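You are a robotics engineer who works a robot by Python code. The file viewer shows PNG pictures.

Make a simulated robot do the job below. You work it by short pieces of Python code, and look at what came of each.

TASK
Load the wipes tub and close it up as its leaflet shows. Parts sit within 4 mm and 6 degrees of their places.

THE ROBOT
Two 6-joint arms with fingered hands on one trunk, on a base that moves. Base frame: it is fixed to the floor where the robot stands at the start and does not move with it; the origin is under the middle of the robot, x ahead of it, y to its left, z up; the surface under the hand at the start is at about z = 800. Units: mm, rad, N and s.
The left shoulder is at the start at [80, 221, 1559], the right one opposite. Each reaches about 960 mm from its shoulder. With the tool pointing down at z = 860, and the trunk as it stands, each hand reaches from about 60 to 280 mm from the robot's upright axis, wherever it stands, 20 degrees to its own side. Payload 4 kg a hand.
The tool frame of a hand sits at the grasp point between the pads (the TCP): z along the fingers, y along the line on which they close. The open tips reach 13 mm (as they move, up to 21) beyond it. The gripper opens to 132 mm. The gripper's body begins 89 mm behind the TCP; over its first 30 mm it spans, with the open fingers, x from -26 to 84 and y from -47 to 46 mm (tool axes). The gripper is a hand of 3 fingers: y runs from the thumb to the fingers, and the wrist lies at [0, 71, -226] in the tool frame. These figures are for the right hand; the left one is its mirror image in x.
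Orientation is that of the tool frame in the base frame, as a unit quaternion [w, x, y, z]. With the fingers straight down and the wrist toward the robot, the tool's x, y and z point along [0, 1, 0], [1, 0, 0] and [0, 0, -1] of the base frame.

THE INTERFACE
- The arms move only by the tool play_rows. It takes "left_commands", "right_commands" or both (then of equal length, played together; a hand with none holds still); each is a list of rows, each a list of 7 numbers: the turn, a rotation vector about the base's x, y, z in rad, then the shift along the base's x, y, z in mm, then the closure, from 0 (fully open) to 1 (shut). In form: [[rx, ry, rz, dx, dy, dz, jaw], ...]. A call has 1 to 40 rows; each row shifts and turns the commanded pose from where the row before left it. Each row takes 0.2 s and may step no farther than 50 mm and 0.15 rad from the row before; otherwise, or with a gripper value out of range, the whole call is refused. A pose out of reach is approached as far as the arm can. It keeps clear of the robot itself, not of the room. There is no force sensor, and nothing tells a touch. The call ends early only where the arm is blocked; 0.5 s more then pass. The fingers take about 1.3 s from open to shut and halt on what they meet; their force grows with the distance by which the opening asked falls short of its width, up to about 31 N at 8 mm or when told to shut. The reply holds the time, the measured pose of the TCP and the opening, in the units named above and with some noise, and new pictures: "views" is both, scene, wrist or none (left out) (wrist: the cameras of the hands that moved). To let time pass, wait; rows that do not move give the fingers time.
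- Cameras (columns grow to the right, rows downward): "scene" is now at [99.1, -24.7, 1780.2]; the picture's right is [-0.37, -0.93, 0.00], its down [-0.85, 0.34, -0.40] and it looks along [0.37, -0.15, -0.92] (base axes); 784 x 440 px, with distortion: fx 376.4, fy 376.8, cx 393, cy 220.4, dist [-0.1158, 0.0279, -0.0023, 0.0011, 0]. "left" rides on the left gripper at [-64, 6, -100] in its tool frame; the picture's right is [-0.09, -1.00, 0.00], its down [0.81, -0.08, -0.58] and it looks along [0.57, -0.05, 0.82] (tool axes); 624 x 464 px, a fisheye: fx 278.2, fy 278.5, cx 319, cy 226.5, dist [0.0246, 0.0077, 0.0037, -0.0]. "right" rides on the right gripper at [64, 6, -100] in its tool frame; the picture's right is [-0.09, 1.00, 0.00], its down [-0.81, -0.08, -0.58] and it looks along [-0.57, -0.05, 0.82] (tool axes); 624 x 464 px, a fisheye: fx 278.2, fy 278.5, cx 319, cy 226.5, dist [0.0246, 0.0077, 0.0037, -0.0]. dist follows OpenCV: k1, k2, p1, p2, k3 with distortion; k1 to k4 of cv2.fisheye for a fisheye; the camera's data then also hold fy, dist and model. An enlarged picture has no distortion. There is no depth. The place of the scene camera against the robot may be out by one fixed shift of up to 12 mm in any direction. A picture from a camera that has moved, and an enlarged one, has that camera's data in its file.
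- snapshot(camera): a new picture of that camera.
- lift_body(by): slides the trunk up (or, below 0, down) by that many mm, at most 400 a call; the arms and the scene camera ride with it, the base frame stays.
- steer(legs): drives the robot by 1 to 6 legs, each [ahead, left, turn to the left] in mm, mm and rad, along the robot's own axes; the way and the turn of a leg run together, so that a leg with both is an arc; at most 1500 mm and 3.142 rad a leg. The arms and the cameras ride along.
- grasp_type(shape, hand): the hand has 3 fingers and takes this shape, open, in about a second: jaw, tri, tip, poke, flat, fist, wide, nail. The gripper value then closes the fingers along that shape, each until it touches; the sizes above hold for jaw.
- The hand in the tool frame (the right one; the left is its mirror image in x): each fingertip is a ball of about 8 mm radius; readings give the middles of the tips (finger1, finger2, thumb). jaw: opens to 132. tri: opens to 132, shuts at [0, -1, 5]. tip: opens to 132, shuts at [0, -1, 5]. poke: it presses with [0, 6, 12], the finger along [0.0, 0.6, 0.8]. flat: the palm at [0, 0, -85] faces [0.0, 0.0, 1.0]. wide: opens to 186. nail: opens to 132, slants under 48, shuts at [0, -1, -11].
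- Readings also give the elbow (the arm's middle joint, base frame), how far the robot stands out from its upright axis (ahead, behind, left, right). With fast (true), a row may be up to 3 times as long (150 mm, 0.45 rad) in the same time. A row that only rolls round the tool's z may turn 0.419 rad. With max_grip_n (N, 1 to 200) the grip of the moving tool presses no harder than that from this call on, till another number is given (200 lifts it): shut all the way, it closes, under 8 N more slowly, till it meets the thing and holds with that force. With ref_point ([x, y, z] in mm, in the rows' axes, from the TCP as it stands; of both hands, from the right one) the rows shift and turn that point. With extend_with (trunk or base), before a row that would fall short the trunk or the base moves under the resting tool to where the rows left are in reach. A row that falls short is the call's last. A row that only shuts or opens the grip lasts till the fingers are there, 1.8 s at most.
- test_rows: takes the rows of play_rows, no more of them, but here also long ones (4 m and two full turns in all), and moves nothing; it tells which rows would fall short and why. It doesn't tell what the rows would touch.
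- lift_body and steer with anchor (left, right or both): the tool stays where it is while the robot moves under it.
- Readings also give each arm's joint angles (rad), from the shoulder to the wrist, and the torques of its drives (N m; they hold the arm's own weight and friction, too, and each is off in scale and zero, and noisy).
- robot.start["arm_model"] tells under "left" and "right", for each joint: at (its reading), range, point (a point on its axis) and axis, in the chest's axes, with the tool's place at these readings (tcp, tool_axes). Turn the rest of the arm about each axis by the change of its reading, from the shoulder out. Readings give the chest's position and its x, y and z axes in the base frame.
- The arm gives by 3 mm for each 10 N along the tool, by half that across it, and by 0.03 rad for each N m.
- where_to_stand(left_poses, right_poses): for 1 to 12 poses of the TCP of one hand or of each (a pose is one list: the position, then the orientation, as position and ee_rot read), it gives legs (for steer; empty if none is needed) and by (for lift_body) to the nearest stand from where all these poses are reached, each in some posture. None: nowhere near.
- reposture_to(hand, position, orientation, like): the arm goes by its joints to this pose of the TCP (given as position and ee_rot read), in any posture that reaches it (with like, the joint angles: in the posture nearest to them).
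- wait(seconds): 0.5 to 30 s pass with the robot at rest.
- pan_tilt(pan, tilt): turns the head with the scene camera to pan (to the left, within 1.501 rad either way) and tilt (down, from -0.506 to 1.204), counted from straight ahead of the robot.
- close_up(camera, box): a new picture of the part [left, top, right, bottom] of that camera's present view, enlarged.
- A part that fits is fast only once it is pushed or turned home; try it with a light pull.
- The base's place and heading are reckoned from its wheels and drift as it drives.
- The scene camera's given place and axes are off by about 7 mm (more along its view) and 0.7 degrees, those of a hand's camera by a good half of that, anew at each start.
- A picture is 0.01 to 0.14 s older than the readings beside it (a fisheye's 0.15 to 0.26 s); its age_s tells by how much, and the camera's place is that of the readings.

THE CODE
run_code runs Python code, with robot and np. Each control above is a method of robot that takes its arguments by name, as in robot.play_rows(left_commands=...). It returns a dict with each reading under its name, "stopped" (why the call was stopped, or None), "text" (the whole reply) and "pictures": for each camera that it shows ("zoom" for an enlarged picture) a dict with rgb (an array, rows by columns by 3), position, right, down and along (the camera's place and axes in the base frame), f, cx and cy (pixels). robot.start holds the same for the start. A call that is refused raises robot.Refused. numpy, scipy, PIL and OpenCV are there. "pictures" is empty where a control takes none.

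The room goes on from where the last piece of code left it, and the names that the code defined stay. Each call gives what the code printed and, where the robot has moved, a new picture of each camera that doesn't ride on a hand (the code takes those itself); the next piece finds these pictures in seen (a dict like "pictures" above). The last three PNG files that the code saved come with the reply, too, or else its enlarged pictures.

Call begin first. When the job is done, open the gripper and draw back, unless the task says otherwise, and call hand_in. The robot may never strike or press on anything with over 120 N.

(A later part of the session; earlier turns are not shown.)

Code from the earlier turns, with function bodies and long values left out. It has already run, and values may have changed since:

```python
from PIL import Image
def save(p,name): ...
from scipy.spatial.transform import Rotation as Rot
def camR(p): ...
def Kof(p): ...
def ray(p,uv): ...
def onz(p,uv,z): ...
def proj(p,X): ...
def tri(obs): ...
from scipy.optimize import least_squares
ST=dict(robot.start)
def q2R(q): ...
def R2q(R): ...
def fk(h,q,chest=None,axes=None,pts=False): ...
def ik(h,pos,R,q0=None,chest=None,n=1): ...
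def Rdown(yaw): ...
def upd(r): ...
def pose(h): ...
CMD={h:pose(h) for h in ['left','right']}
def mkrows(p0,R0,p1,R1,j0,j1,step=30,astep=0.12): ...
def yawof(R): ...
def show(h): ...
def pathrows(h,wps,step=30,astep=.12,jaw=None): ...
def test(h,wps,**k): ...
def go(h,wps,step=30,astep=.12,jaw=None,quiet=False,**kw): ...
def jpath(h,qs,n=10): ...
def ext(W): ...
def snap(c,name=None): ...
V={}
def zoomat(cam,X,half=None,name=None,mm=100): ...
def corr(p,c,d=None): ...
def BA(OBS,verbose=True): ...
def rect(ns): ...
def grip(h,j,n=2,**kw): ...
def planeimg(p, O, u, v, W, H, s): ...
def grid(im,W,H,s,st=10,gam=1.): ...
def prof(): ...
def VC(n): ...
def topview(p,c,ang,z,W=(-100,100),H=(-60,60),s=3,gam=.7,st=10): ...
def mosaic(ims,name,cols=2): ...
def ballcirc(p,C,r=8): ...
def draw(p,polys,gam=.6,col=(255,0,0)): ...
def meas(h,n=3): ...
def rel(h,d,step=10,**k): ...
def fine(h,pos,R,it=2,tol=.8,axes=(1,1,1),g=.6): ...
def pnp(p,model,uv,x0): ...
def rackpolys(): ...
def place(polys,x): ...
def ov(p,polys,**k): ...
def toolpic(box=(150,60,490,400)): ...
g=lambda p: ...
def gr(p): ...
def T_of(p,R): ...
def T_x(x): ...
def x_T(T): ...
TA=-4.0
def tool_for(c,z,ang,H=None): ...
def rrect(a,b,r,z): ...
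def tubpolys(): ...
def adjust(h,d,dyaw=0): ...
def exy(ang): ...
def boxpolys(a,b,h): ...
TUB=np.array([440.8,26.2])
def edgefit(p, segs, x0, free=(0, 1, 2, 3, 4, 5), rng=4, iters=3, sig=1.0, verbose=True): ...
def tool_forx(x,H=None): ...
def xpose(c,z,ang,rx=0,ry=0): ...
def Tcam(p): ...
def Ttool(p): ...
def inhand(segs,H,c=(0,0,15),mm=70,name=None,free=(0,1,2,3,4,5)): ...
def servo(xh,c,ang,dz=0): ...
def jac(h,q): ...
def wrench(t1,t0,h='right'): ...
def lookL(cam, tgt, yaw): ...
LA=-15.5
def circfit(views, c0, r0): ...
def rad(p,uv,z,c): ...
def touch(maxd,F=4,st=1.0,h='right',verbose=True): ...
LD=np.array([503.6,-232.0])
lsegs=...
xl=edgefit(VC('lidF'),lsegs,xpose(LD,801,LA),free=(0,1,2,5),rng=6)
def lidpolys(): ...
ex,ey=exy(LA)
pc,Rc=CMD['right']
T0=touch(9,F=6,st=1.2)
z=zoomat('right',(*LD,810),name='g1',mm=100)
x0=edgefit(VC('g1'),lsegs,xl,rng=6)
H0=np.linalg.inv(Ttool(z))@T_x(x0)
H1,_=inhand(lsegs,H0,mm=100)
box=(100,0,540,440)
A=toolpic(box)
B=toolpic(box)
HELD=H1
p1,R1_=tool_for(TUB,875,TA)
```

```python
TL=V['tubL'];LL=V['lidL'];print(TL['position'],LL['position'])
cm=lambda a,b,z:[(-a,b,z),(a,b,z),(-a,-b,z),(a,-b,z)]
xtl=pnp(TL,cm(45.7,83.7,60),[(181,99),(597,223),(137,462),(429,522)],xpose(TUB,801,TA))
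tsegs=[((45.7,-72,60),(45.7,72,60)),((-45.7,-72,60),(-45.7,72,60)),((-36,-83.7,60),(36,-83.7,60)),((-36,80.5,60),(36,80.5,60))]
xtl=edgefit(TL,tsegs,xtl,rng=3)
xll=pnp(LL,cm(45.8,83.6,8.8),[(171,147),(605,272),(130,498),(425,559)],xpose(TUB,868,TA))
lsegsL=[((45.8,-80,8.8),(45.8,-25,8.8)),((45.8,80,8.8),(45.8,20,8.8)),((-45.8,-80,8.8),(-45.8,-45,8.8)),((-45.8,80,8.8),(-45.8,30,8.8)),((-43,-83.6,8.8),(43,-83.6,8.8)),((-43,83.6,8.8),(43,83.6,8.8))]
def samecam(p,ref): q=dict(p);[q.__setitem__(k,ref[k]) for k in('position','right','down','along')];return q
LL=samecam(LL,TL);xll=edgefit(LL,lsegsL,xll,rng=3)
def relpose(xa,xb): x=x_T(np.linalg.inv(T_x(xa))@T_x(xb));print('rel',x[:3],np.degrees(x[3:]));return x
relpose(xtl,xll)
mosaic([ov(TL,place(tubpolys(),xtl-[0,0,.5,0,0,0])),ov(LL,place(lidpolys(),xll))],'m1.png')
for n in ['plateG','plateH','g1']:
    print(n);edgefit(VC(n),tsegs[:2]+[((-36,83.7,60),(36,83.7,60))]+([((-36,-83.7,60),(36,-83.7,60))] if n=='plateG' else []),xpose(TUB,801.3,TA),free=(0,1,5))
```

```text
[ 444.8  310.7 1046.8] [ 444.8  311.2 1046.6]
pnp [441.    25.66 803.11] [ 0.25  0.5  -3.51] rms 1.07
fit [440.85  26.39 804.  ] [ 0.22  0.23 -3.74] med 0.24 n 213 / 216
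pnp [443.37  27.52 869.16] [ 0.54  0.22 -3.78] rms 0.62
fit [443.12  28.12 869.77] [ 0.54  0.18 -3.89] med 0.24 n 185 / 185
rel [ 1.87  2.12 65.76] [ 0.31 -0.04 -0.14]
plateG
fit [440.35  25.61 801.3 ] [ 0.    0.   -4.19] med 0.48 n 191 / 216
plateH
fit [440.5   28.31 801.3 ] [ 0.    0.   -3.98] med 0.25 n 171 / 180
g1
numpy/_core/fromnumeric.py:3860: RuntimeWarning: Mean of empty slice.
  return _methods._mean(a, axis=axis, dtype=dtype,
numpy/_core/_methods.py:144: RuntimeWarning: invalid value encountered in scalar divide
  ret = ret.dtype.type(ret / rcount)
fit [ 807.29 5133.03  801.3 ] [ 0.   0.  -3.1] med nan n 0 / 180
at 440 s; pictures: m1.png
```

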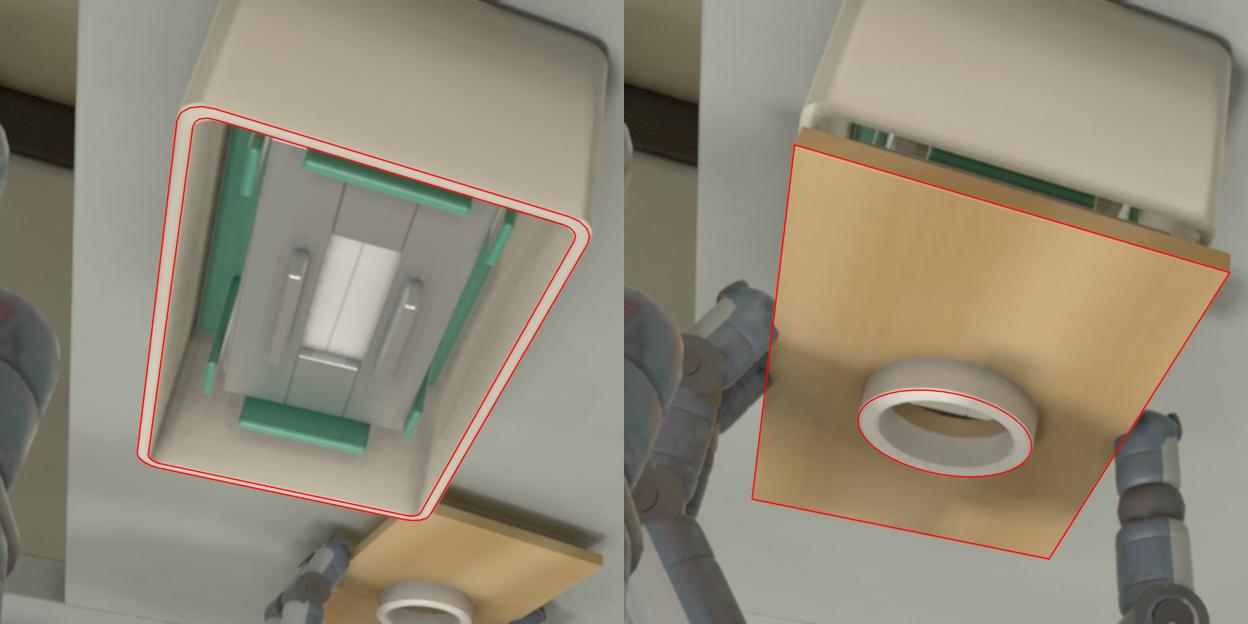

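```python
def lidrel(name='lidL'):
    global xll
    p=samecam(zoomat('left',(441,26,850),name=name,mm=80),TL)
    if abs(p['f']-TL['f'])>1 or abs(p['cx']-TL['cx'])>1 or abs(p['cy']-TL['cy'])>1: print('box differs',p['f'],p['cx'],p['cy'],TL['f'],TL['cx'],TL['cy'])
    xll=edgefit(p,lsegsL,edgefit(p,lsegsL,xll,rng=9,free=(0,1,2,5),verbose=False),rng=3,verbose=False);return relpose(xtl,xll)
def stepm(d,dyaw=0):
    global xll
    pc,Rc=CMD['right'];go('right',[(pc+np.array(d,float),Rot.from_rotvec([0,0,np.radians(dyaw)]).as_matrix()@Rc)],step=1.5,quiet=True);p,R=meas('right',2);print('cmd',CMD['right'][0],'meas',p,'w',wrench(ST['right_joint torques'],T0));xll=xll+np.r_[d,0,0,0]
T0=list(ST['right_joint torques'])
stepm((-1.8,-1.7,-3),.1);x=lidrel()
for i in range(3):
    if max(abs(x[0]),abs(x[1]-.3))<.45: break
    stepm((-.7*x[0],-.7*(x[1]-.3),0));x=lidrel()
```

```text
cmd [438.93  25.72 877.5 ] meas [441.1  25.6 877.4] w [-0.33 -0.2   0.09  0.04 -0.05  0.02]
box differs 1202.0 684.5 368.8 1200.9 684.5 371.1
rel [ 0.61 -0.16 63.08] [ 0.3  -0.08 -0.14]
cmd [438.5   26.05 877.5 ] meas [441.1  25.6 877.4] w [-0.3   0.03  0.61 -0.01  0.01 -0.  ]
box differs 1202.0 684.5 368.8 1200.9 684.5 371.1
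rel [ 0.62 -0.17 63.06] [ 0.31 -0.08 -0.13]
cmd [438.06  26.38 877.5 ] meas [439.6  26.1 875.8] w [-0.03  0.4   0.46 -0.1   0.02 -0.05]
box differs 1202.0 684.5 368.8 1200.9 684.5 371.1
rel [-0.35  1.01 63.27] [ 0.32 -0.08 -0.14]
cmd [438.31  25.88 877.5 ] meas [440.8  26.3 875.3] w [-0.12  0.13  0.07 -0.03 -0.01 -0.03]
box differs 1202.0 684.5 368.8 1200.9 684.5 371.1
rel [ 0.19  0.6  62.43] [ 0.31 -0.06 -0.14]
at 446 s; pictures: scene, lidL.png
```

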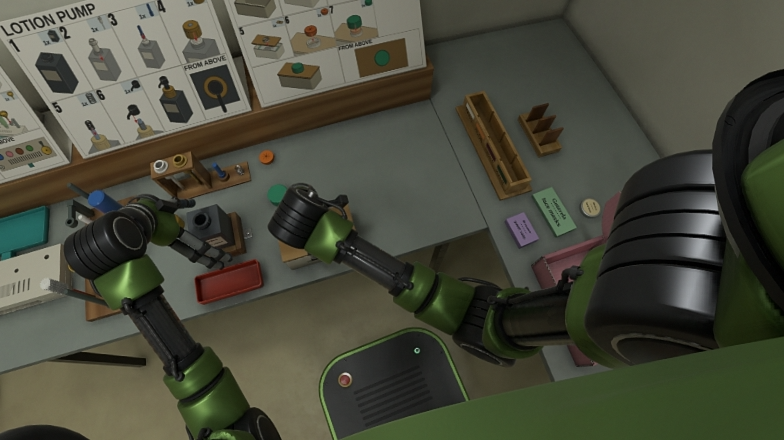

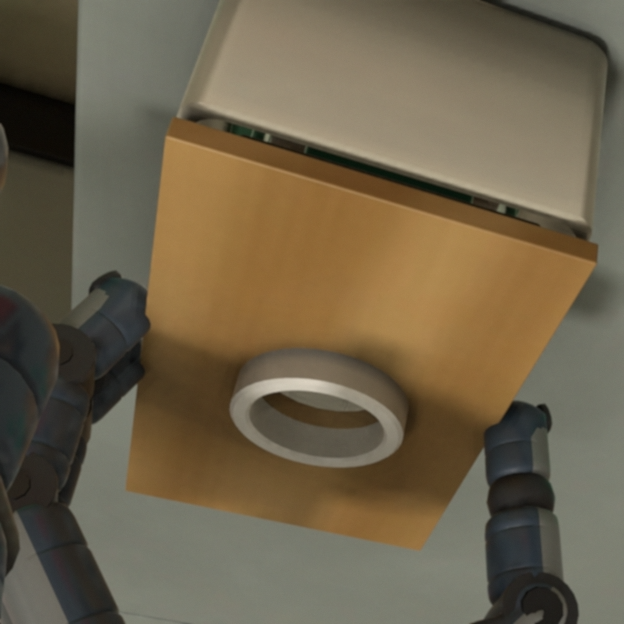

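```python
for i in range(7):
    stepm((0,0,-1.4));x=lidrel()
    if wrench(ST['right_joint torques'],T0)[2]>5: break
zoomat('scene',(*TUB,865),name='lidS',mm=70)
```

```text
cmd [438.31  25.88 876.1 ] meas [439.9  25.7 874.6] w [ 0.19  0.18  0.06 -0.04  0.05 -0.03]
box differs 1202.0 684.5 368.8 1200.9 684.5 371.1
rel [-0.17  0.46 61.56] [ 0.31 -0.07 -0.13]
cmd [438.31  25.88 874.7 ] meas [440.1  24.  873.2] w [ 0.43  0.56  0.26 -0.04  0.11 -0.01]
box differs 1202.0 684.5 368.8 1200.9 684.5 371.1
rel [-0.21  0.23 60.16] [-0.24 -0.11 -0.02]
cmd [438.31  25.88 873.3 ] meas [440.5   25.65 872.4 ] w [0.48 0.82 2.14 0.1  0.52 0.1 ]
box differs 1202.0 684.5 368.8 1200.9 684.5 371.1
rel [ 0.21  0.18 59.45] [-0.66 -0.08 -0.13]
cmd [438.31  25.88 871.9 ] meas [440.2   25.85 869.6 ] w [-0.58  1.46  1.79 -0.09  0.15  0.01]
box differs 1202.0 684.5 368.8 1200.9 684.5 371.1
rel [ 0.14  0.17 58.01] [ 0.01  0.01 -0.03]
cmd [438.31  25.88 870.5 ] meas [440.1  25.9 869.2] w [ 0.26  0.6   5.17 -0.1   0.16 -0.04]
box differs 1202.0 684.5 368.8 1200.9 684.5 371.1
rel [ 0.15  0.27 57.99] [ 0.01  0.06 -0.04]
at 454 s; pictures: scene, lidL.png, lidS.png
```

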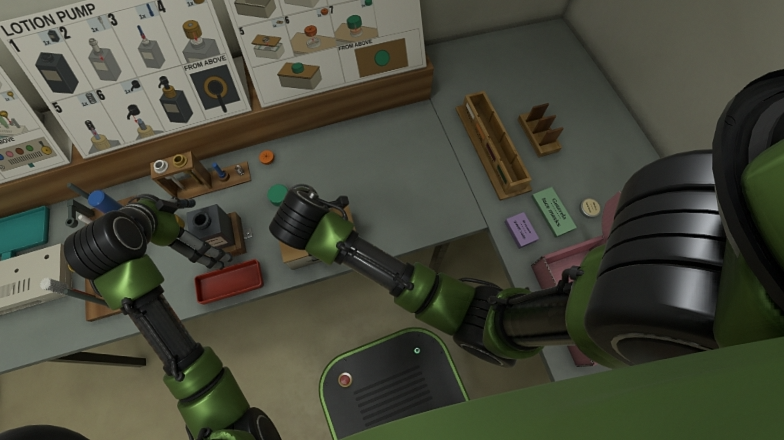

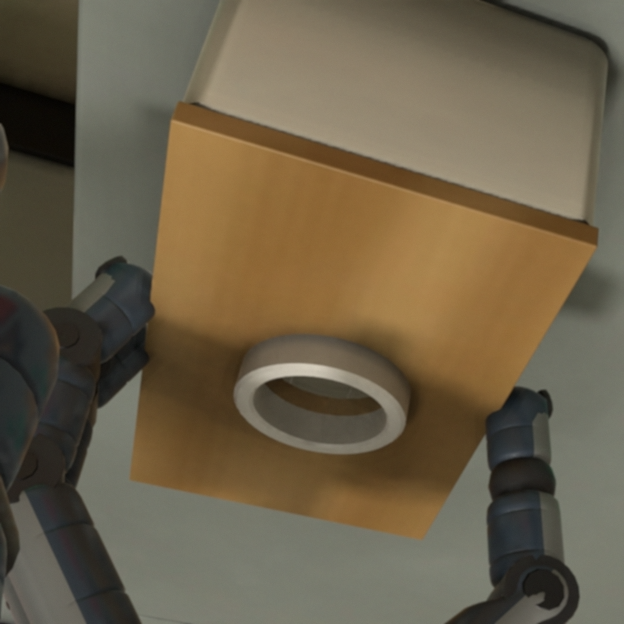

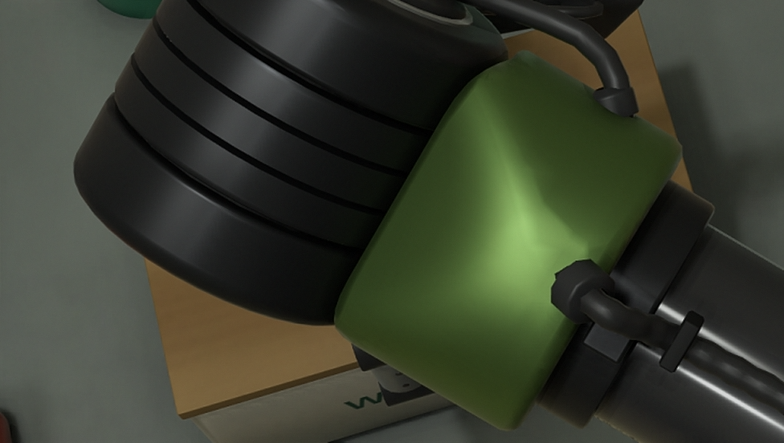

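```python
rel('right',(0,0,1),quiet=True)
grip('right',.24,n=3,max_grip_n=200);rel('right',(0,0,22),step=4,quiet=True);meas('right',1);x=lidrel()
grip('right',.52,n=3);meas('right',1);T0=list(ST['right_joint torques'])
rel('right',(0,0,-8),step=3,quiet=True)
for i in range(12):
    rel('right',(0,0,-1.8),quiet=True);p,R=meas('right',1);w=wrench(ST['right_joint torques'],T0);print('cmd z %.1f'%CMD['right'][0][2],p,w,ST['right_opening'])
    if w[2]>28: break
x=lidrel()
rel('right',(0,0,30),step=5,quiet=True);meas('right',1);x=lidrel()
```

```text
jaw 0.24 open 99.1 [[12.2, 58.4, 4.4], [-11.8, 59.2, 4.4], [0.4, -60.0, 3.8]]
box differs 1202.0 684.5 368.8 1200.9 684.5 371.1
rel [-0.04  0.26 57.97] [-0.01  0.04 -0.03]
jaw 0.52 open 63.6 [[12.5, 41.1, 4.7], [-12.0, 40.1, 5.5], [0.6, -41.4, 4.1]]
cmd z 883.7 [441.3  26.6 883.4] [ 1.86  1.7   1.95 -0.36  0.47 -0.11] 63.5
cmd z 881.9 [441.   26.7 883. ] [-2.17 -0.27  6.88  0.02 -0.29 -0.01] 63.5
cmd z 880.1 [441.5  26.7 883.1] [ 1.29 -0.77 12.72 -0.17  0.83 -0.03] 63.5
cmd z 878.3 [441.4  26.7 883.3] [ 0.77 -0.81 15.9  -0.37  0.8  -0.11] 63.5
cmd z 876.5 [441.5  26.7 883.2] [-6.51 -2.16 20.53  0.01 -0.57 -0.05] 63.5
cmd z 874.7 [439.8  26.4 881.3] [-6.   -3.32 25.39 -0.01 -0.38 -0.08] 63.3
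cmd z 872.9 [440.3  26.3 881.5] [-2.66 -1.55 28.88 -0.53  0.67 -0.22] 63.0
box differs 1207.2 676.1 374.1 1200.9 684.5 371.1
rel [ 1.2   0.6  57.61] [-0.02  0.1  -0.02]
rel [-0.08  0.53 58.14] [ 0.01  0.11 -0.14]
at 470 s; pictures: scene, lidL.png
```

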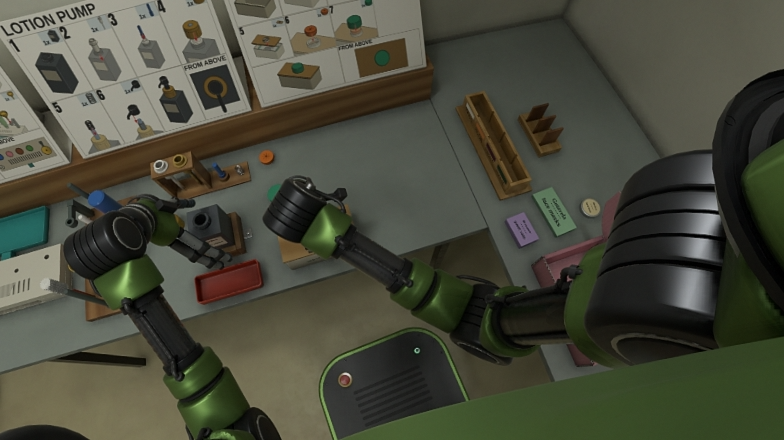

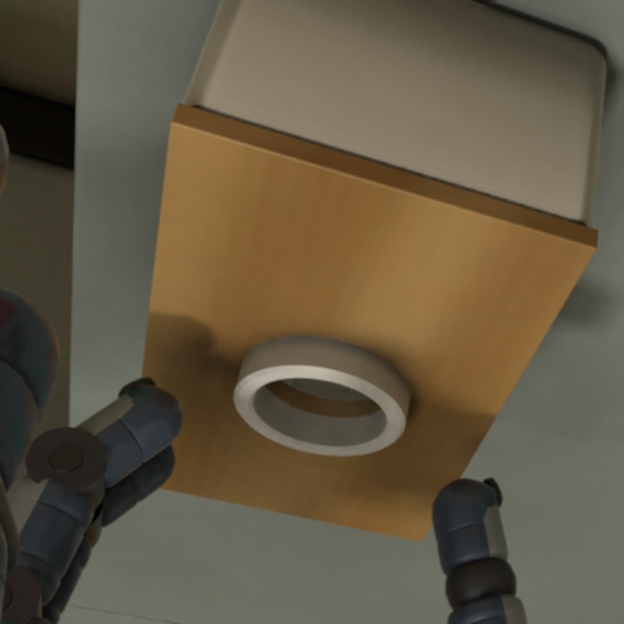

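```python
def tiltR(yaw,deg): R=Rdown(yaw);return Rot.from_rotvec(-R[:,1]*np.radians(deg)).as_matrix()@R
Rv=tiltR(170,25);print(Rv[:,2])
wp=[((445,-140,925),Rdown(172)),((450,-150,880),Rv),((450,-150,832),Rv)]
test('right',wp)
go('right',wp[:1],step=25,jaw=0);zoomat('scene',(*TUB,850),name='g2',mm=65)
go('right',wp[1:],step=15);meas('right',1)
zoomat('right',(436,-57,850),name='g1',mm=55)
zoomat('right',(650,85,812),name='g3',mm=90)
```

```text
[ 0.07  0.42 -0.91]
every row is in reach
right fingertips at the last pose, as now bent (base frame): [[411.0, -152.0, 821.0], [415.0, -130.0, 831.0], [493.0, -156.0, 827.0]]
right pos [ 446.5 -140.7  924. ] yaw 171.9 z-axis [0.003, -0.0, -1.0] open 131.8 q [-0.298, -0.152, 0.0, 2.15, -0.286, -1.353, -2.735] chestz 1419.4 t 472.0
right pos [ 452.3 -149.5  831.7] yaw 169.8 z-axis [0.076, 0.415, -0.907] open 131.8 q [0.037, -0.258, 0.0, 1.908, 0.3, -0.892, -2.936] chestz 1419.4 t 475.0
at 476 s; pictures: scene, g2.png, g1.png, g3.png
```

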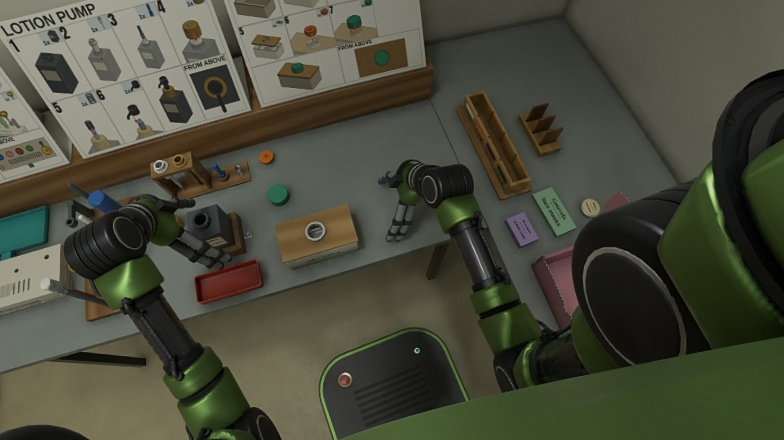

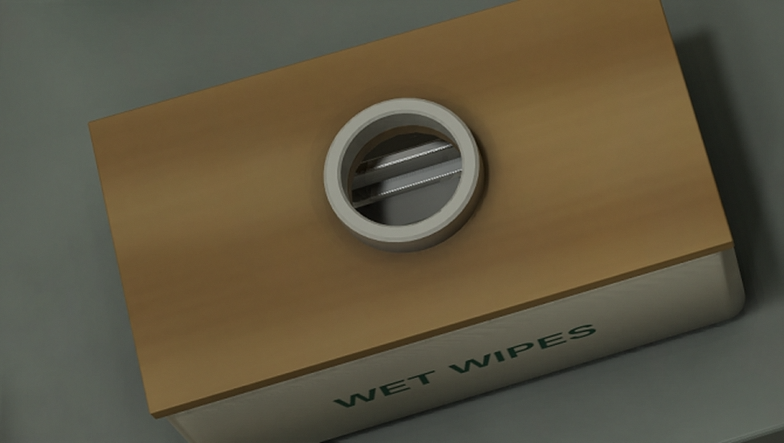

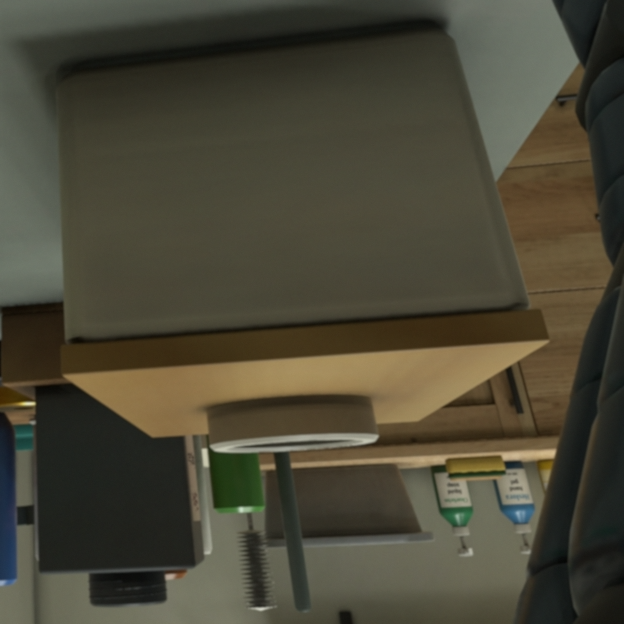

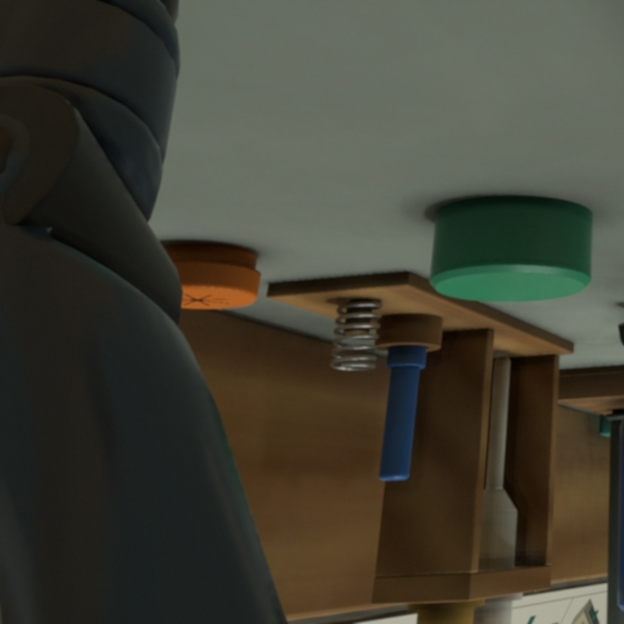

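```python
V['capLow']=V['g3']
Rv2=tiltR(168,22)
wp=[((470,-150,850),Rv),((640,-90,850),Rv2),((655,-20,835),Rv2)]
test('right',wp)
go('right',wp,step=20);meas('right',1)
zoomat('right',(713,88,810),name='valveB',mm=30)
zoomat('right',(590,80,812),name='capB',mm=40)
```

```text
every row is in reach
right fingertips at the last pose, as now bent (base frame): [[583.0, -13.0, 824.0], [587.0, 8.0, 834.0], [731.0, -34.0, 831.0]]
right pos [655.2 -19.7 834.3] yaw 168.1 z-axis [0.08, 0.366, -0.927] open 131.8 q [-0.267, 0.344, 0.0, 1.234, -0.056, -0.794, -2.503] chestz 1419.6 t 479.3
at 480 s; pictures: scene, valveB.png, capB.png
```

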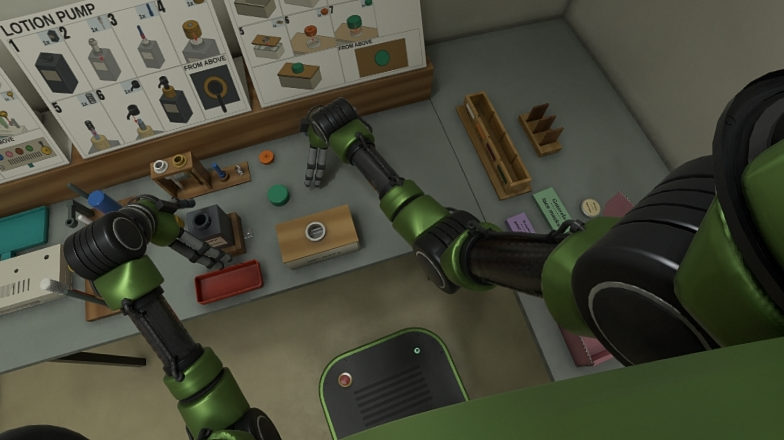

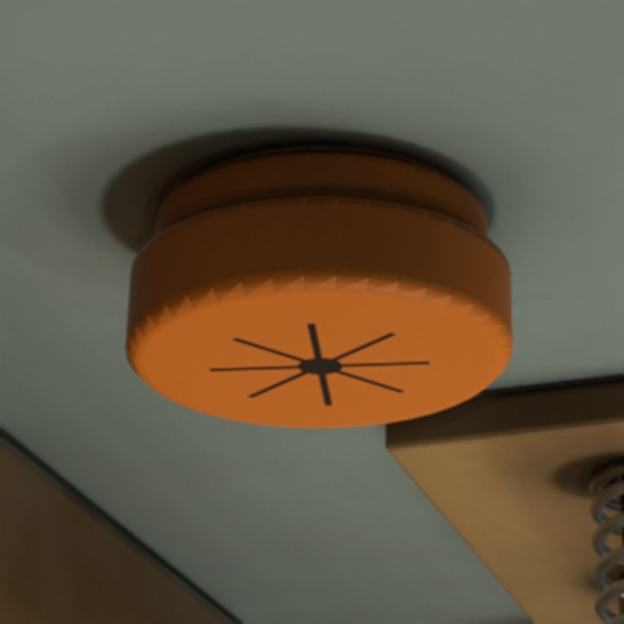

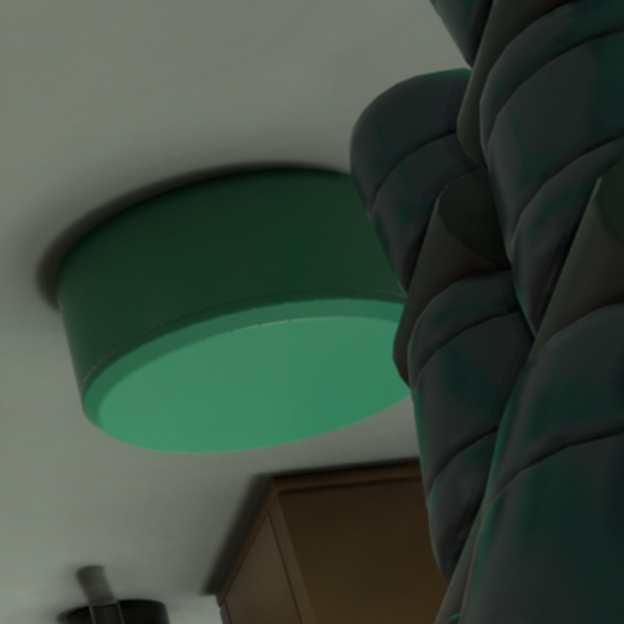

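```python
vc,e=tri([(VC('valveB'),(320,366)),(VC('capA'),(154,344)),(VC('rackC'),(544,608)),(VC('plateC'),(253,599))]);print(vc,e)
Vb=VC('valveB');v0=onz(Vb,[(320,366)],vc[2])[0]
print('head r',rad(Vb,[(126,350),(513,348)],vc[2]-1,v0))
for zz in (809,808,807,806,802,801,800): print(zz,rad(Vb,[(318,197),(318,147),(157,215),(487,215)],zz,v0))
cc=circfit([(VC('capB'),[(300,320),(200,342),(120,385),(100,420),(200,451),(300,440),(370,416)]),(VC('capA'),[(490,265),(560,305),(480,365),(420,325)]),(VC('capLow'),[(510,274),(510,301),(437,283),(586,280)])],[590,80,825],23)
print('cap r',rad(VC('capB'),[(82,405),(250,303)],cc[2]-2,cc),[ (zz,rad(VC('capB'),[(270,168),(58,285)],zz,cc)) for zz in (802,801,800)])
print('stand',onz(VC('capA'),[(149,418),(291,413)],808),onz(Vb,[(386,424)],800.7),tri([(VC('capA'),(224,497)),(VC('capLow'),(354,366))]))
for h,yaws,qn in [('left',(230,245,260),[-.3,.6,0,1,-.5,-1.3,-2]),('right',(120,135,150),[-.5,.6,0,1,-.5,-1.3,-2])]:
  for cz in (1340,1300,1260):
    for yaw in yaws: print(h,cz,yaw,*[ik(h,np.array(p),Rdown(yaw),q0=qn,chest=[4,0,cz]) for p in [(713,88,818)]])
```

```text
[713.96  88.05 816.67] [0.41, 0.3, 0.36, 0.56]
head r [18.81 18.97]
809 [22.07 32.21 23.54 24.05]
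808 [19.98 30.23 22.08 22.55]
807 [17.89 28.25 20.74 21.17]
806 [15.79 26.26 19.55 19.92]
802 [ 7.44 18.33 16.78 16.8 ]
801 [ 5.35 16.35 16.71 16.63]
800 [ 3.28 14.37 16.92 16.73]
circle [595.14  86.27 823.22  23.26] rms 1.18
cap r [25.58 26.22] [(802, array([27.35, 25.43])), (801, array([25.73, 25.2 ])), (800, array([24.13, 25.11]))]
stand [[725.   135.82 808.  ]
 [667.62 140.36 808.  ]] [[728.9 147.3 800.7]] (array([697.13, 159.86, 831.42]), [0.48, 0.48])
left 1340 230 (array([-0.31,  0.72,  0.  ,  0.84, -0.66, -1.32, -1.87]), np.float64(4.721662310286397e-13))
left 1340 245 (array([-0.31,  0.81,  0.  ,  0.67, -0.7 , -1.43, -1.61]), np.float64(5.125662436383217e-13))
left 1340 260 (array([-0.31,  0.97,  0.  ,  0.37, -0.69, -1.48, -1.32]), np.float64(4.039493625447199e-13))
left 1300 230 (array([-0.31,  0.71,  0.  ,  0.97, -0.65, -1.42, -1.95]), np.float64(3.900528779074041e-13))
left 1300 245 (array([-0.31,  0.79,  0.  ,  0.84, -0.69, -1.54, -1.7 ]), np.float64(3.8471073551415095e-13))
left 1300 260 (array([-0.31,  0.88,  0.  ,  0.66, -0.69, -1.64, -1.44]), np.float64(2.762138481977689e-13))
left 1260 230 (array([-0.31,  0.72,  0.  ,  1.07, -0.64, -1.5 , -2.01]), np.float64(7.785049566442352e-13))
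left 1260 245 (array([-0.31,  0.79,  0.  ,  0.95, -0.69, -1.62, -1.77]), np.float64(2.968029442985072e-13))
left 1260 260 (array([-0.31,  0.87,  0.  ,  0.81, -0.7 , -1.74, -1.53]), np.float64(9.198933946867984e-12))
right 1340 120 (array([-0.55,  1.06,  0.  ,  0.21, -0.72, -1.3 , -1.33]), np.float64(35.22983904045913))
right 1340 135 (array([-0.55,  1.05,  0.  ,  0.21, -0.74, -1.15, -1.53]), np.float64(21.801671262591878))
right 1340 150 (array([-0.54,  1.05,  0.  ,  0.21, -0.73, -1.  , -1.75]), np.float64(9.004016906218707))
right 1300 120 (array([-0.55,  1.11,  0.  ,  0.21, -0.71, -1.36, -1.37]), np.float64(23.18625555942392))
right 1300 135 (array([-0.55,  1.11,  0.  ,  0.21, -0.73, -1.21, -1.58]), np.float64(9.442783489102911))
right 1300 150 (array([-0.54,  1.  ,  0.  ,  0.43, -0.66, -1.14, -1.88]), np.float64(4.1132999595842807e-13))
right 1260 120 (array([-0.55,  1.17,  0.  ,  0.21, -0.7 , -1.42, -1.42]), np.float64(12.856494330644187))
right 1260 135 (array([-0.55,  1.1 ,  0.  ,  0.34, -0.7 , -1.32, -1.67]), np.float64(3.444071700612964e-12))
right 1260 150 (array([-0.54,  0.94,  0.  ,  0.66, -0.63, -1.28, -1.99]), np.float64(3.477348807476243e-13))
at 480 s; pictures: none, as the robot has not moved
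```

```python
go('right',[((620,-110,870),Rv2),((480,-190,900),Rv),((460,-190,960),Rv)],step=30)
wl=[((490,215,1060),None),((560,150,1070),Rdown(240))]
test('left',wl);go('left',wl,step=30,jaw=.6)
r=upd(robot.lift_body(by=-80))
for h in CMD: CMD[h]=pose(h)
show('left');show('right')
VL=np.array([714.,88.]);Rg=Rdown(250)
test('left',[((660,90,930),Rg),((*VL,870),Rg),((*VL,818),Rg),((*VL,915),Rg),((441,26,925),Rdown(215)),((441,26,888),Rdown(215))])
```

```text
right pos [ 462.9 -189.5  959.8] yaw 169.6 z-axis [0.081, 0.415, -0.906] open 131.8 q [0.166, -0.168, 0.0, 2.21, 0.332, -1.3, -2.93] chestz 1419.4 t 482.9
every row is in reach
left fingertips at the last pose, as now bent (base frame): [[511.0, 91.0, 1063.0], [532.0, 79.0, 1063.0], [596.0, 214.0, 1065.0]]
left pos [ 559.5  150.6 1068.5] yaw -120.1 z-axis [0.003, 0.01, -1.0] open 52.8 q [-0.295, 0.408, 0.0, 1.906, -0.764, -1.988, -2.241] chestz 1419.7 t 486.4
left pos [561.6 148.7 988.7] yaw -120.1 z-axis [0.003, 0.01, -1.0] open 52.8 q [-0.295, 0.412, 0.0, 1.906, -0.764, -1.99, -2.243] chestz 1339.9 t 487.8
right pos [ 463.7 -189.4  881.1] yaw 169.6 z-axis [0.079, 0.414, -0.907] open 131.8 q [0.168, -0.166, 0.0, 2.213, 0.332, -1.304, -2.93] chestz 1339.9 t 487.8
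every row is in reach
left fingertips at the last pose, as now bent (base frame): [[405.0, 17.0, 883.0], [418.0, -3.0, 883.0], [469.0, 47.0, 883.0]]
at 488 s; pictures: scene
```

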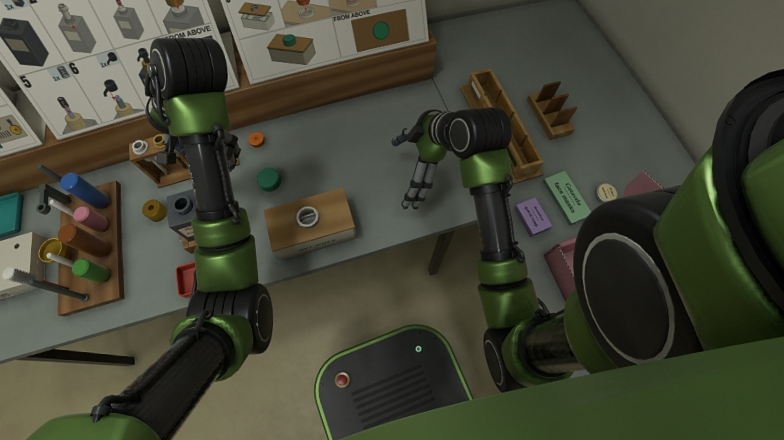

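```python
go('left',[((660,90,930),Rg)],step=25);meas('left',1);zA=zoomat('left',(*VL,817),name='vL1',mm=60);zoomat('left',(595,86,823),name='cL1',mm=50)
go('left',[((*VL,880),Rg),((*VL,850),Rg)],step=12);fine('left',(*VL,850),Rg)
t,R=pose('left');z=zoomat('left',(*VL,830),name='vL2',mm=55)
def circ(r,z,n=40): t=np.linspace(0,2*np.pi,n);return np.c_[r*np.cos(t),r*np.sin(t),z+0*t]
mosaic([ov(zA,[circ(18.9,816)+np.r_[VL,0]]),draw(z,[ballcirc(z,t+R@np.array(f)) for f in ST['left_fingertips']]+[proj(z,circ(18.9,816)+np.r_[VL,0])])],'m1.png')
zoomat('scene',(*VL,850),name='g2',mm=100);print(ST['left_fingertips'])
```

```text
left pos [658.6  90.3 929.9] yaw -110.3 z-axis [-0.001, -0.004, -1.0] open 52.8 q [-0.34, 0.641, 0.0, 1.319, -0.731, -1.859, -1.836] chestz 1339.8 t 489.6
left pos [712.9  87.2 850. ] yaw -110.3 z-axis [0.001, -0.004, -1.0] open 52.8 q [-0.316, 0.794, 0.0, 0.813, -0.695, -1.573, -1.62] chestz 1339.8 t 492.6
fine [713.35  88.8  850.2 ] yaw -109.81 err [ 0.65 -0.8  -0.2 ] [ 0.11 -0.02 -0.19]
[[-11.0, 33.9, 4.9], [12.3, 34.0, 4.9], [0.1, -35.8, 4.0]]
at 497 s; pictures: scene, vL2.png, m1.png, g2.png
```

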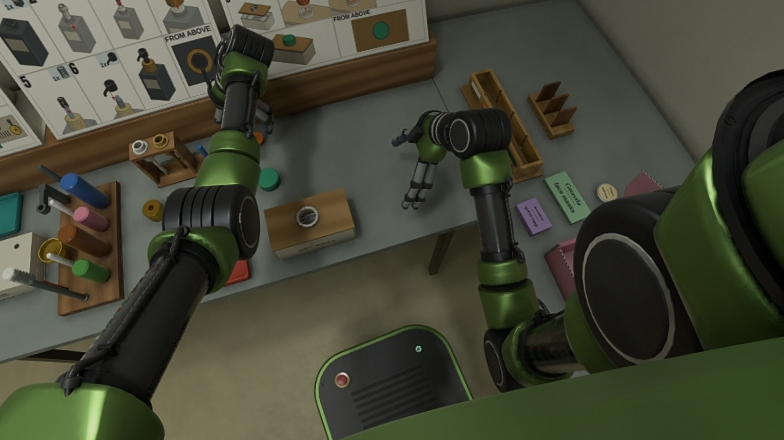

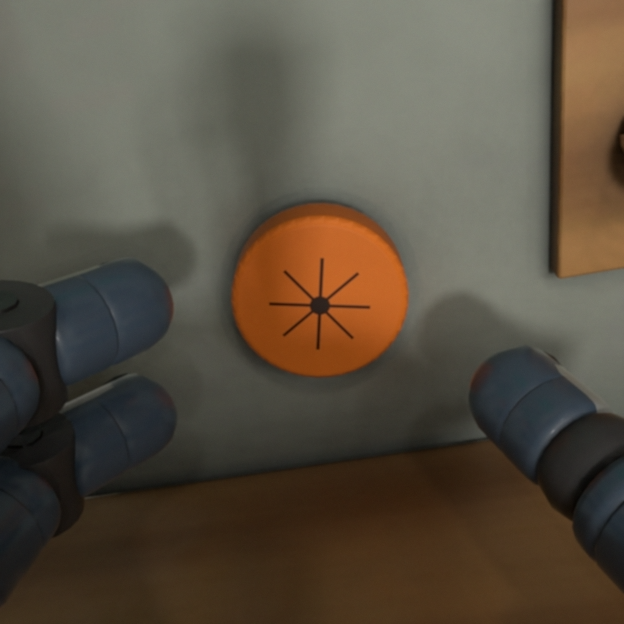

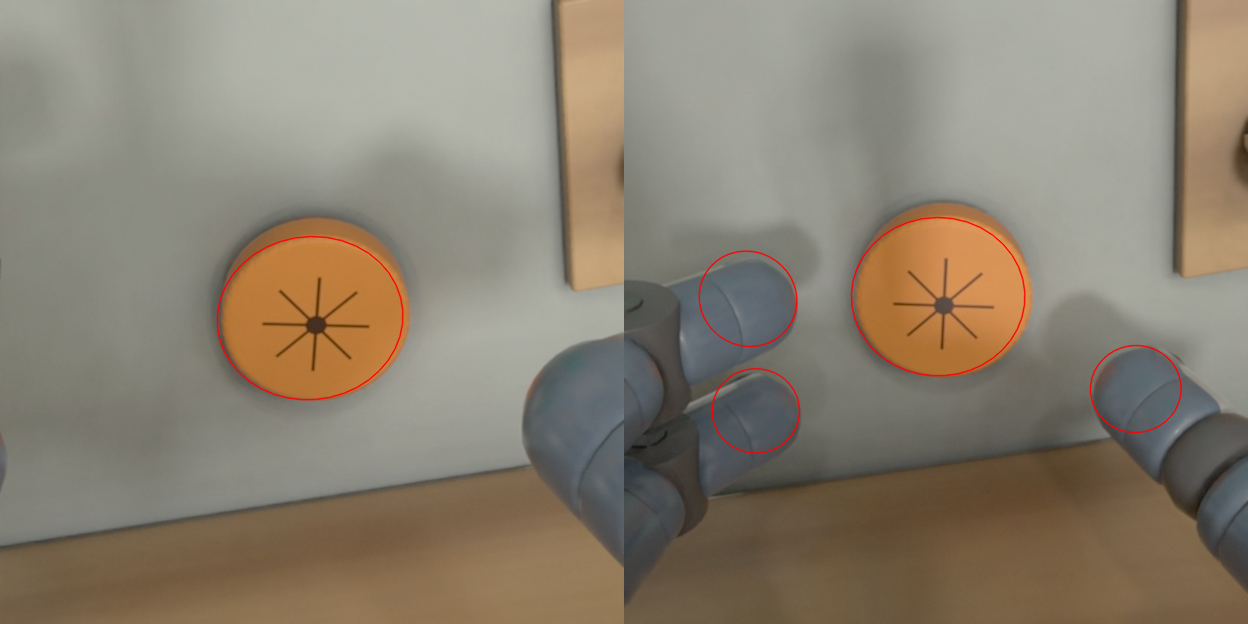

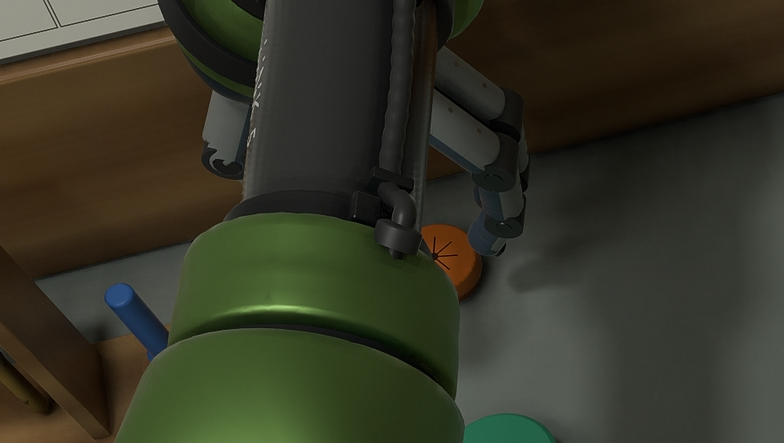

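```python
pg=np.r_[VL+[.5,1.5],817.3]
rel('left',(.8,.7,-24),step=5,quiet=True);fine('left',pg+[0,0,8],Rg,it=1);T0=list(ST['left_joint torques'])
rel('left',(0,0,-8),step=2,quiet=True);fine('left',pg,Rg,it=1);print(wrench(ST['left_joint torques'],T0,'left'))
grip('left',.9,n=4,max_grip_n=10);upd(robot.wait(seconds=1));show('left');print(ST['left_fingertips'])
def toolpicL(box=(200,120,440,360)): return robot.close_up(camera='left',box=list(box))['pictures']['zoom']
A0=toolpicL()
rel('left',(-2,0,8),step=2,quiet=True);upd(robot.wait(seconds=1));A=toolpicL()
rows=[[0,0,0,0,0,10,.9],[0,0,0,0,0,0,.9],[0,0,0,0,0,-10,.9],[0,0,0,0,0,0,.9],[0,0,0,-15,0,0,.9],[0,0,0,15,0,0,.9]]*3
upd(robot.play_rows(left_commands=rows));upd(robot.wait(seconds=1.5));B=toolpicL();show('left');print(ST['left_fingertips'])
mosaic([draw(B,[]),np.dstack([g(A0),g(A),g(B)])],'m1.png')
```

```text
fine [714.25  90.7  826.1 ] yaw -109.81 err [ 0.25 -1.2  -0.8 ] [ 0.11 -0.02 -0.19]
fine [715.8   90.25 816.35] yaw -110.04 err [-1.3  -0.75  0.95] [-0.38 -0.17  0.04]
[ 1.16 -0.83 -0.21  0.12  0.25  0.07]
jaw 0.9 open 30.5 [[-11.8, 24.6, 4.9], [11.4, 22.5, 4.6], [-0.3, -23.9, 3.8]]
left pos [715.8  90.3 816.3] yaw -110.0 z-axis [-0.003, 0.007, -1.0] open 30.5 q [-0.314, 0.834, 0.0, 0.641, -0.705, -1.475, -1.536] chestz 1339.8 t 508.0
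[[-11.8, 24.6, 4.9], [11.4, 22.5, 4.6], [-0.3, -23.9, 3.8]]
left pos [713.4  91.5 826. ] yaw -110.0 z-axis [-0.003, 0.007, -1.0] open 30.5 q [-0.314, 0.808, 0.0, 0.714, -0.703, -1.511, -1.566] chestz 1339.8 t 516.2
[[-11.8, 24.6, 4.9], [11.4, 22.5, 4.6], [-0.3, -23.9, 3.8]]
at 516 s; pictures: scene, m1.png
```

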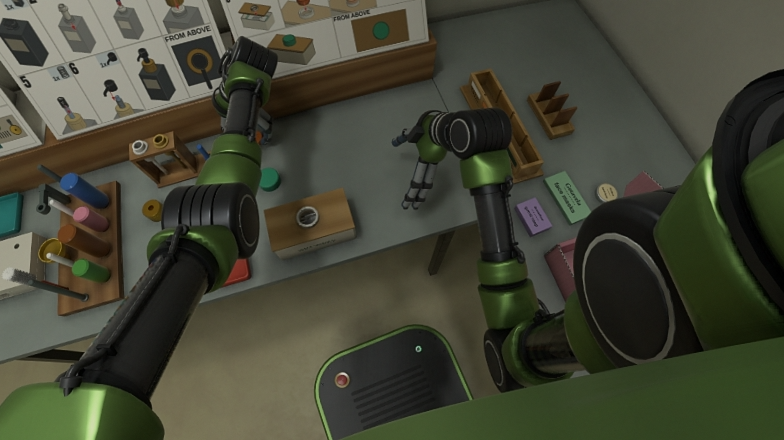

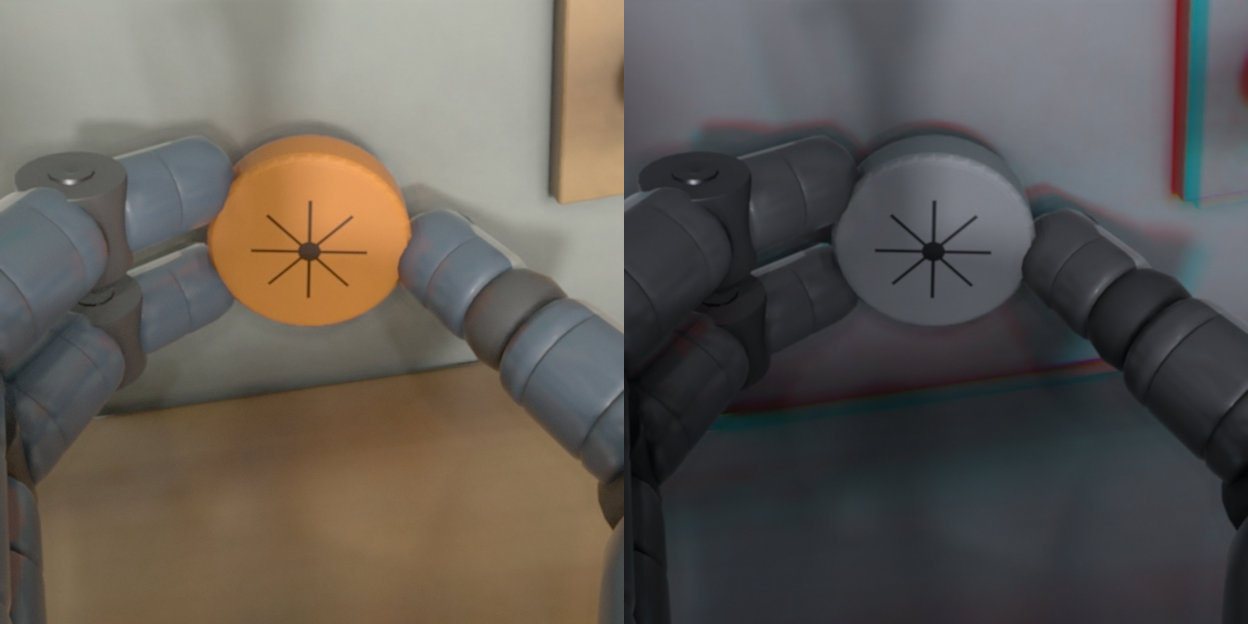

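```python
Rv=tiltR(168,30);wp=[((455,-125,850),Rv)];test('right',wp);go('right',wp,step=15);meas('right',1)
CO=np.array([440.8,26.4]);zR0=zoomat('right',(*CO,882),name='colR',mm=35)
Rp=Rdown(197)
wl=[((690,85,915),None),((560,55,915),Rdown(225)),((*CO,915),Rp)];test('left',wl)
go('left',wl[:1],step=12);go('left',wl[1:],step=20);rel('left',(0,0,-12),step=4);meas('left',1);show('left')
zoomat('right',(*CO,882),name='vR',mm=35);zoomat('left',(*CO,888),name='vL',mm=38);zoomat('scene',(*CO,888),name='vS',mm=45)
mosaic([V['colR']['rgb'],V['vR']['rgb']],'m1.png')
```

```text
every row is in reach
right fingertips at the last pose, as now bent (base frame): [[379.0, -117.0, 838.0], [383.0, -98.0, 851.0], [527.0, -139.0, 846.0]]
right pos [ 453.9 -124.7  849.4] yaw 168.2 z-axis [0.101, 0.491, -0.865] open 131.8 q [-0.002, -0.251, 0.0, 2.164, 0.274, -1.108, -2.758] chestz 1339.8 t 517.7
every row is in reach
left fingertips at the last pose, as now bent (base frame): [[413.0, 31.0, 910.0], [421.0, 8.0, 910.0], [462.0, 34.0, 911.0]]
left pos [687.1  83.6 916.4] yaw -110.0 z-axis [-0.001, 0.004, -1.0] open 30.5 q [-0.335, 0.724, 0.0, 1.129, -0.721, -1.775, -1.768] chestz 1339.8 t 520.4
left pos [439.7  26.7 915.6] yaw -162.9 z-axis [-0.001, -0.002, -1.0] open 30.5 q [-0.634, 0.072, 0.0, 2.142, -0.548, -1.723, -2.431] chestz 1340.4 t 523.7
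left pos [439.3  25.5 903.5] yaw -162.9 z-axis [-0.004, -0.002, -1.0] open 29.2 q [-0.634, 0.054, 0.0, 2.121, -0.545, -1.691, -2.41] chestz 1340.4 t 525.0
left pos [439.2  25.5 903.4] yaw -162.9 z-axis [-0.004, -0.002, -1.0] open 29.2 q [-0.634, 0.054, 0.0, 2.121, -0.545, -1.691, -2.41] chestz 1340.4 t 525.5
at 525 s; pictures: scene, vL.png, vS.png, m1.png
```

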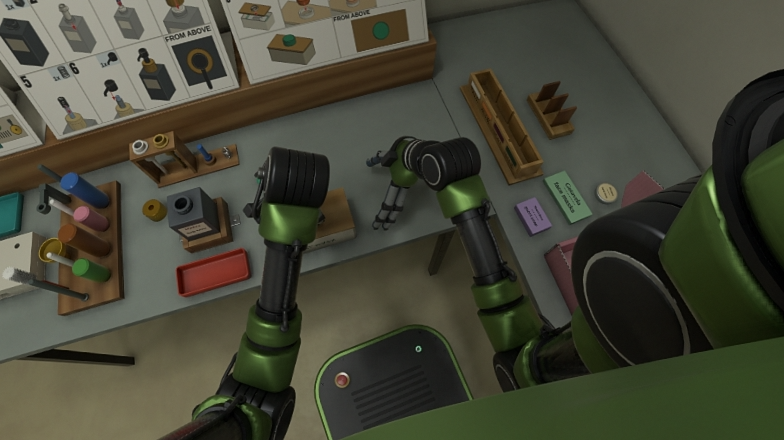

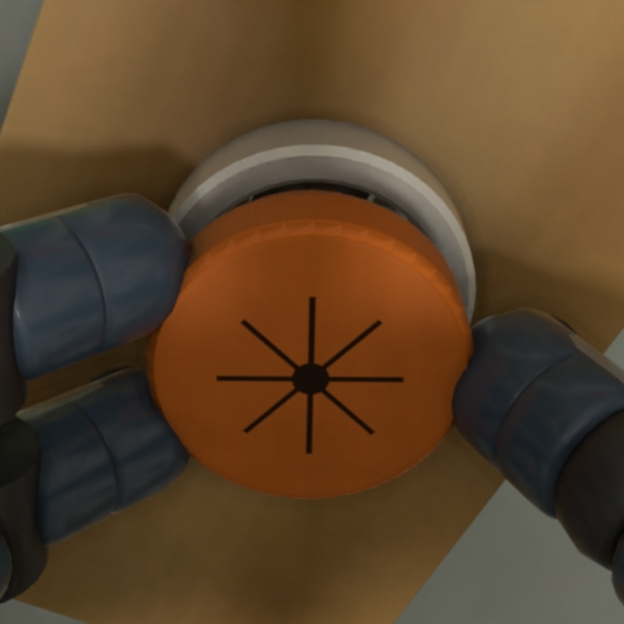

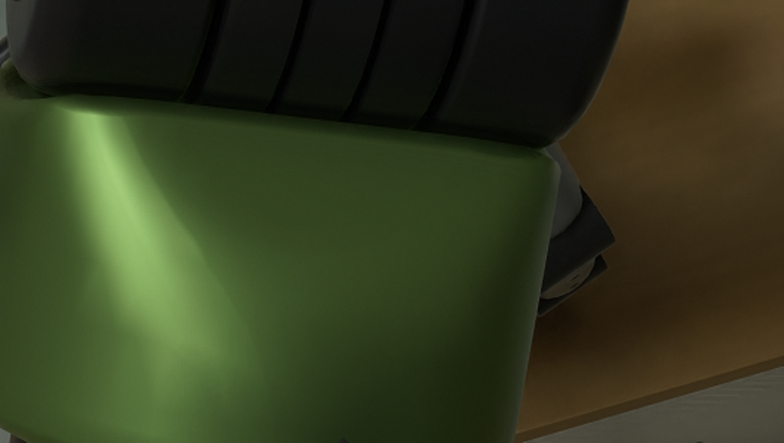

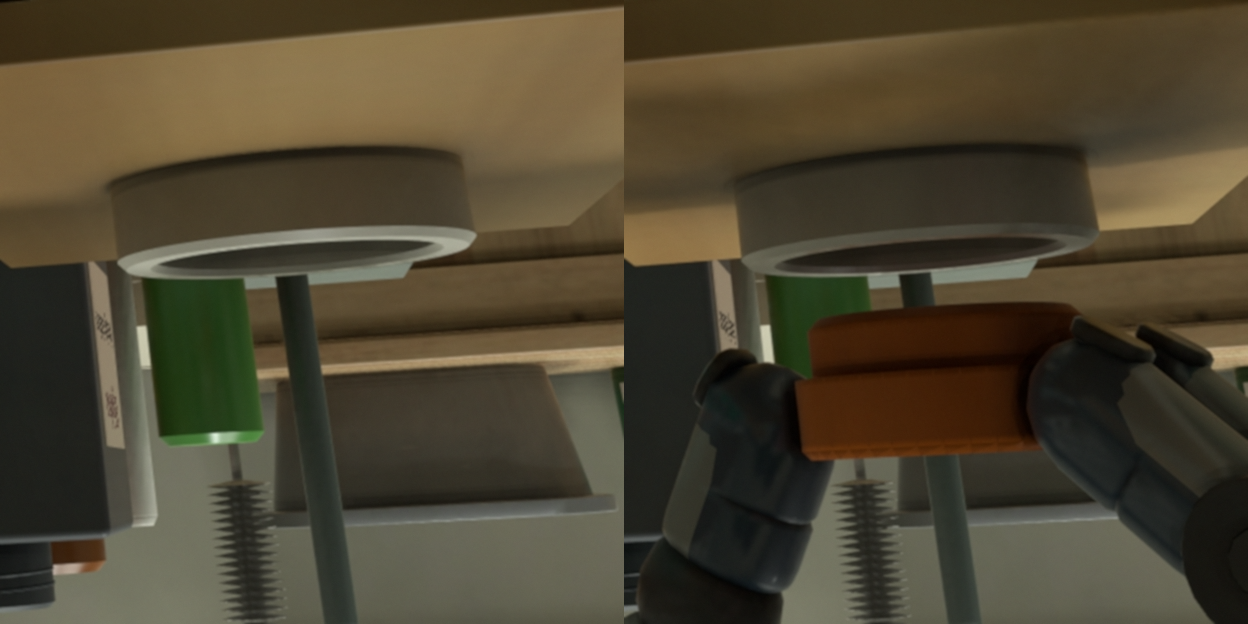

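```python
def arc(r,z,a0,a1,st=8):
    t=np.radians(np.arange(a0,a1+.1,st));P=np.c_[r*np.cos(t),r*np.sin(t),z+0*t];return [(P[i],P[i+1]) for i in range(len(P)-1)]
ZC=879.3
p=V['vL']
def fitc(p,items,x0):
    f=lambda x:np.concatenate([np.linalg.norm(onz(p,uv,z)[:,:2]-x,axis=1)-r for uv,r,z in items]);s=least_squares(f,x0);print('  res',s.fun);return s.x
cl=fitc(p,[([(310,119),(230,141),(400,146)],21.8,ZC-10),([(310,143),(200,180),(440,200),(476,290),(168,215)],21.8,ZC-.8)],CO)
q=V['vR'];q0=V['colR']
# vertical plane through the collar, facing the right camera
def onplane(p,uv,c):
    n=np.r_[c,0]-np.r_[p['position'][:2],0];n/=np.linalg.norm(n);d=ray(p,uv);o=p['position'];P=o+d*(((np.r_[c,0]-o)@n)/(d@n))[:,None]
    lat=np.array([n[1],-n[0],0]);return np.c_[(P-np.r_[c,0])@lat,P[:,2]],lat
a,lat=onplane(q,[(118,264),(476,234),(110,188),(461,155)],CO);b,_=onplane(q,[(187,328),(457,313),(172,382),(180,457)],CO);print(a,b,lat)
gap=b[:2,1].mean()-1-(a[:2,1].mean()+.8);dl=b[:2,0].mean()-a[:2,0].mean();print('gap',gap,'lateral',dl)
vt=onz(p,[(310,379)],ZC+gap+16)[0];print(cl,vt,vt[:2]-cl)
Image.fromarray(ov(p,[circ(21.8,ZC-.8)+np.r_[cl,0],circ(21.8,ZC-10)+np.r_[cl,0],circ(18.9,-1)+vt,circ(18.9,-9.2)+vt])).save('m1.png')
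```

```text
res [-0.18 -0.13 -0.29 -0.11  0.36  0.    0.86  0.63]
[[ 21.18 877.44]
 [-22.67 877.04]
 [ 21.19 868.09]
 [-22.6  867.58]] [[ 13.51 885.57]
 [-18.83 885.93]
 [ 16.09 891.67]
 [ 16.15 900.13]] [ 1.   -0.06  0.  ]
gap 6.711039900198443 lateral -1.917845156952903
[440.96  25.7 ] [440.15  26.95 902.01] [-0.81  1.25]
at 525 s; pictures: m1.png
```

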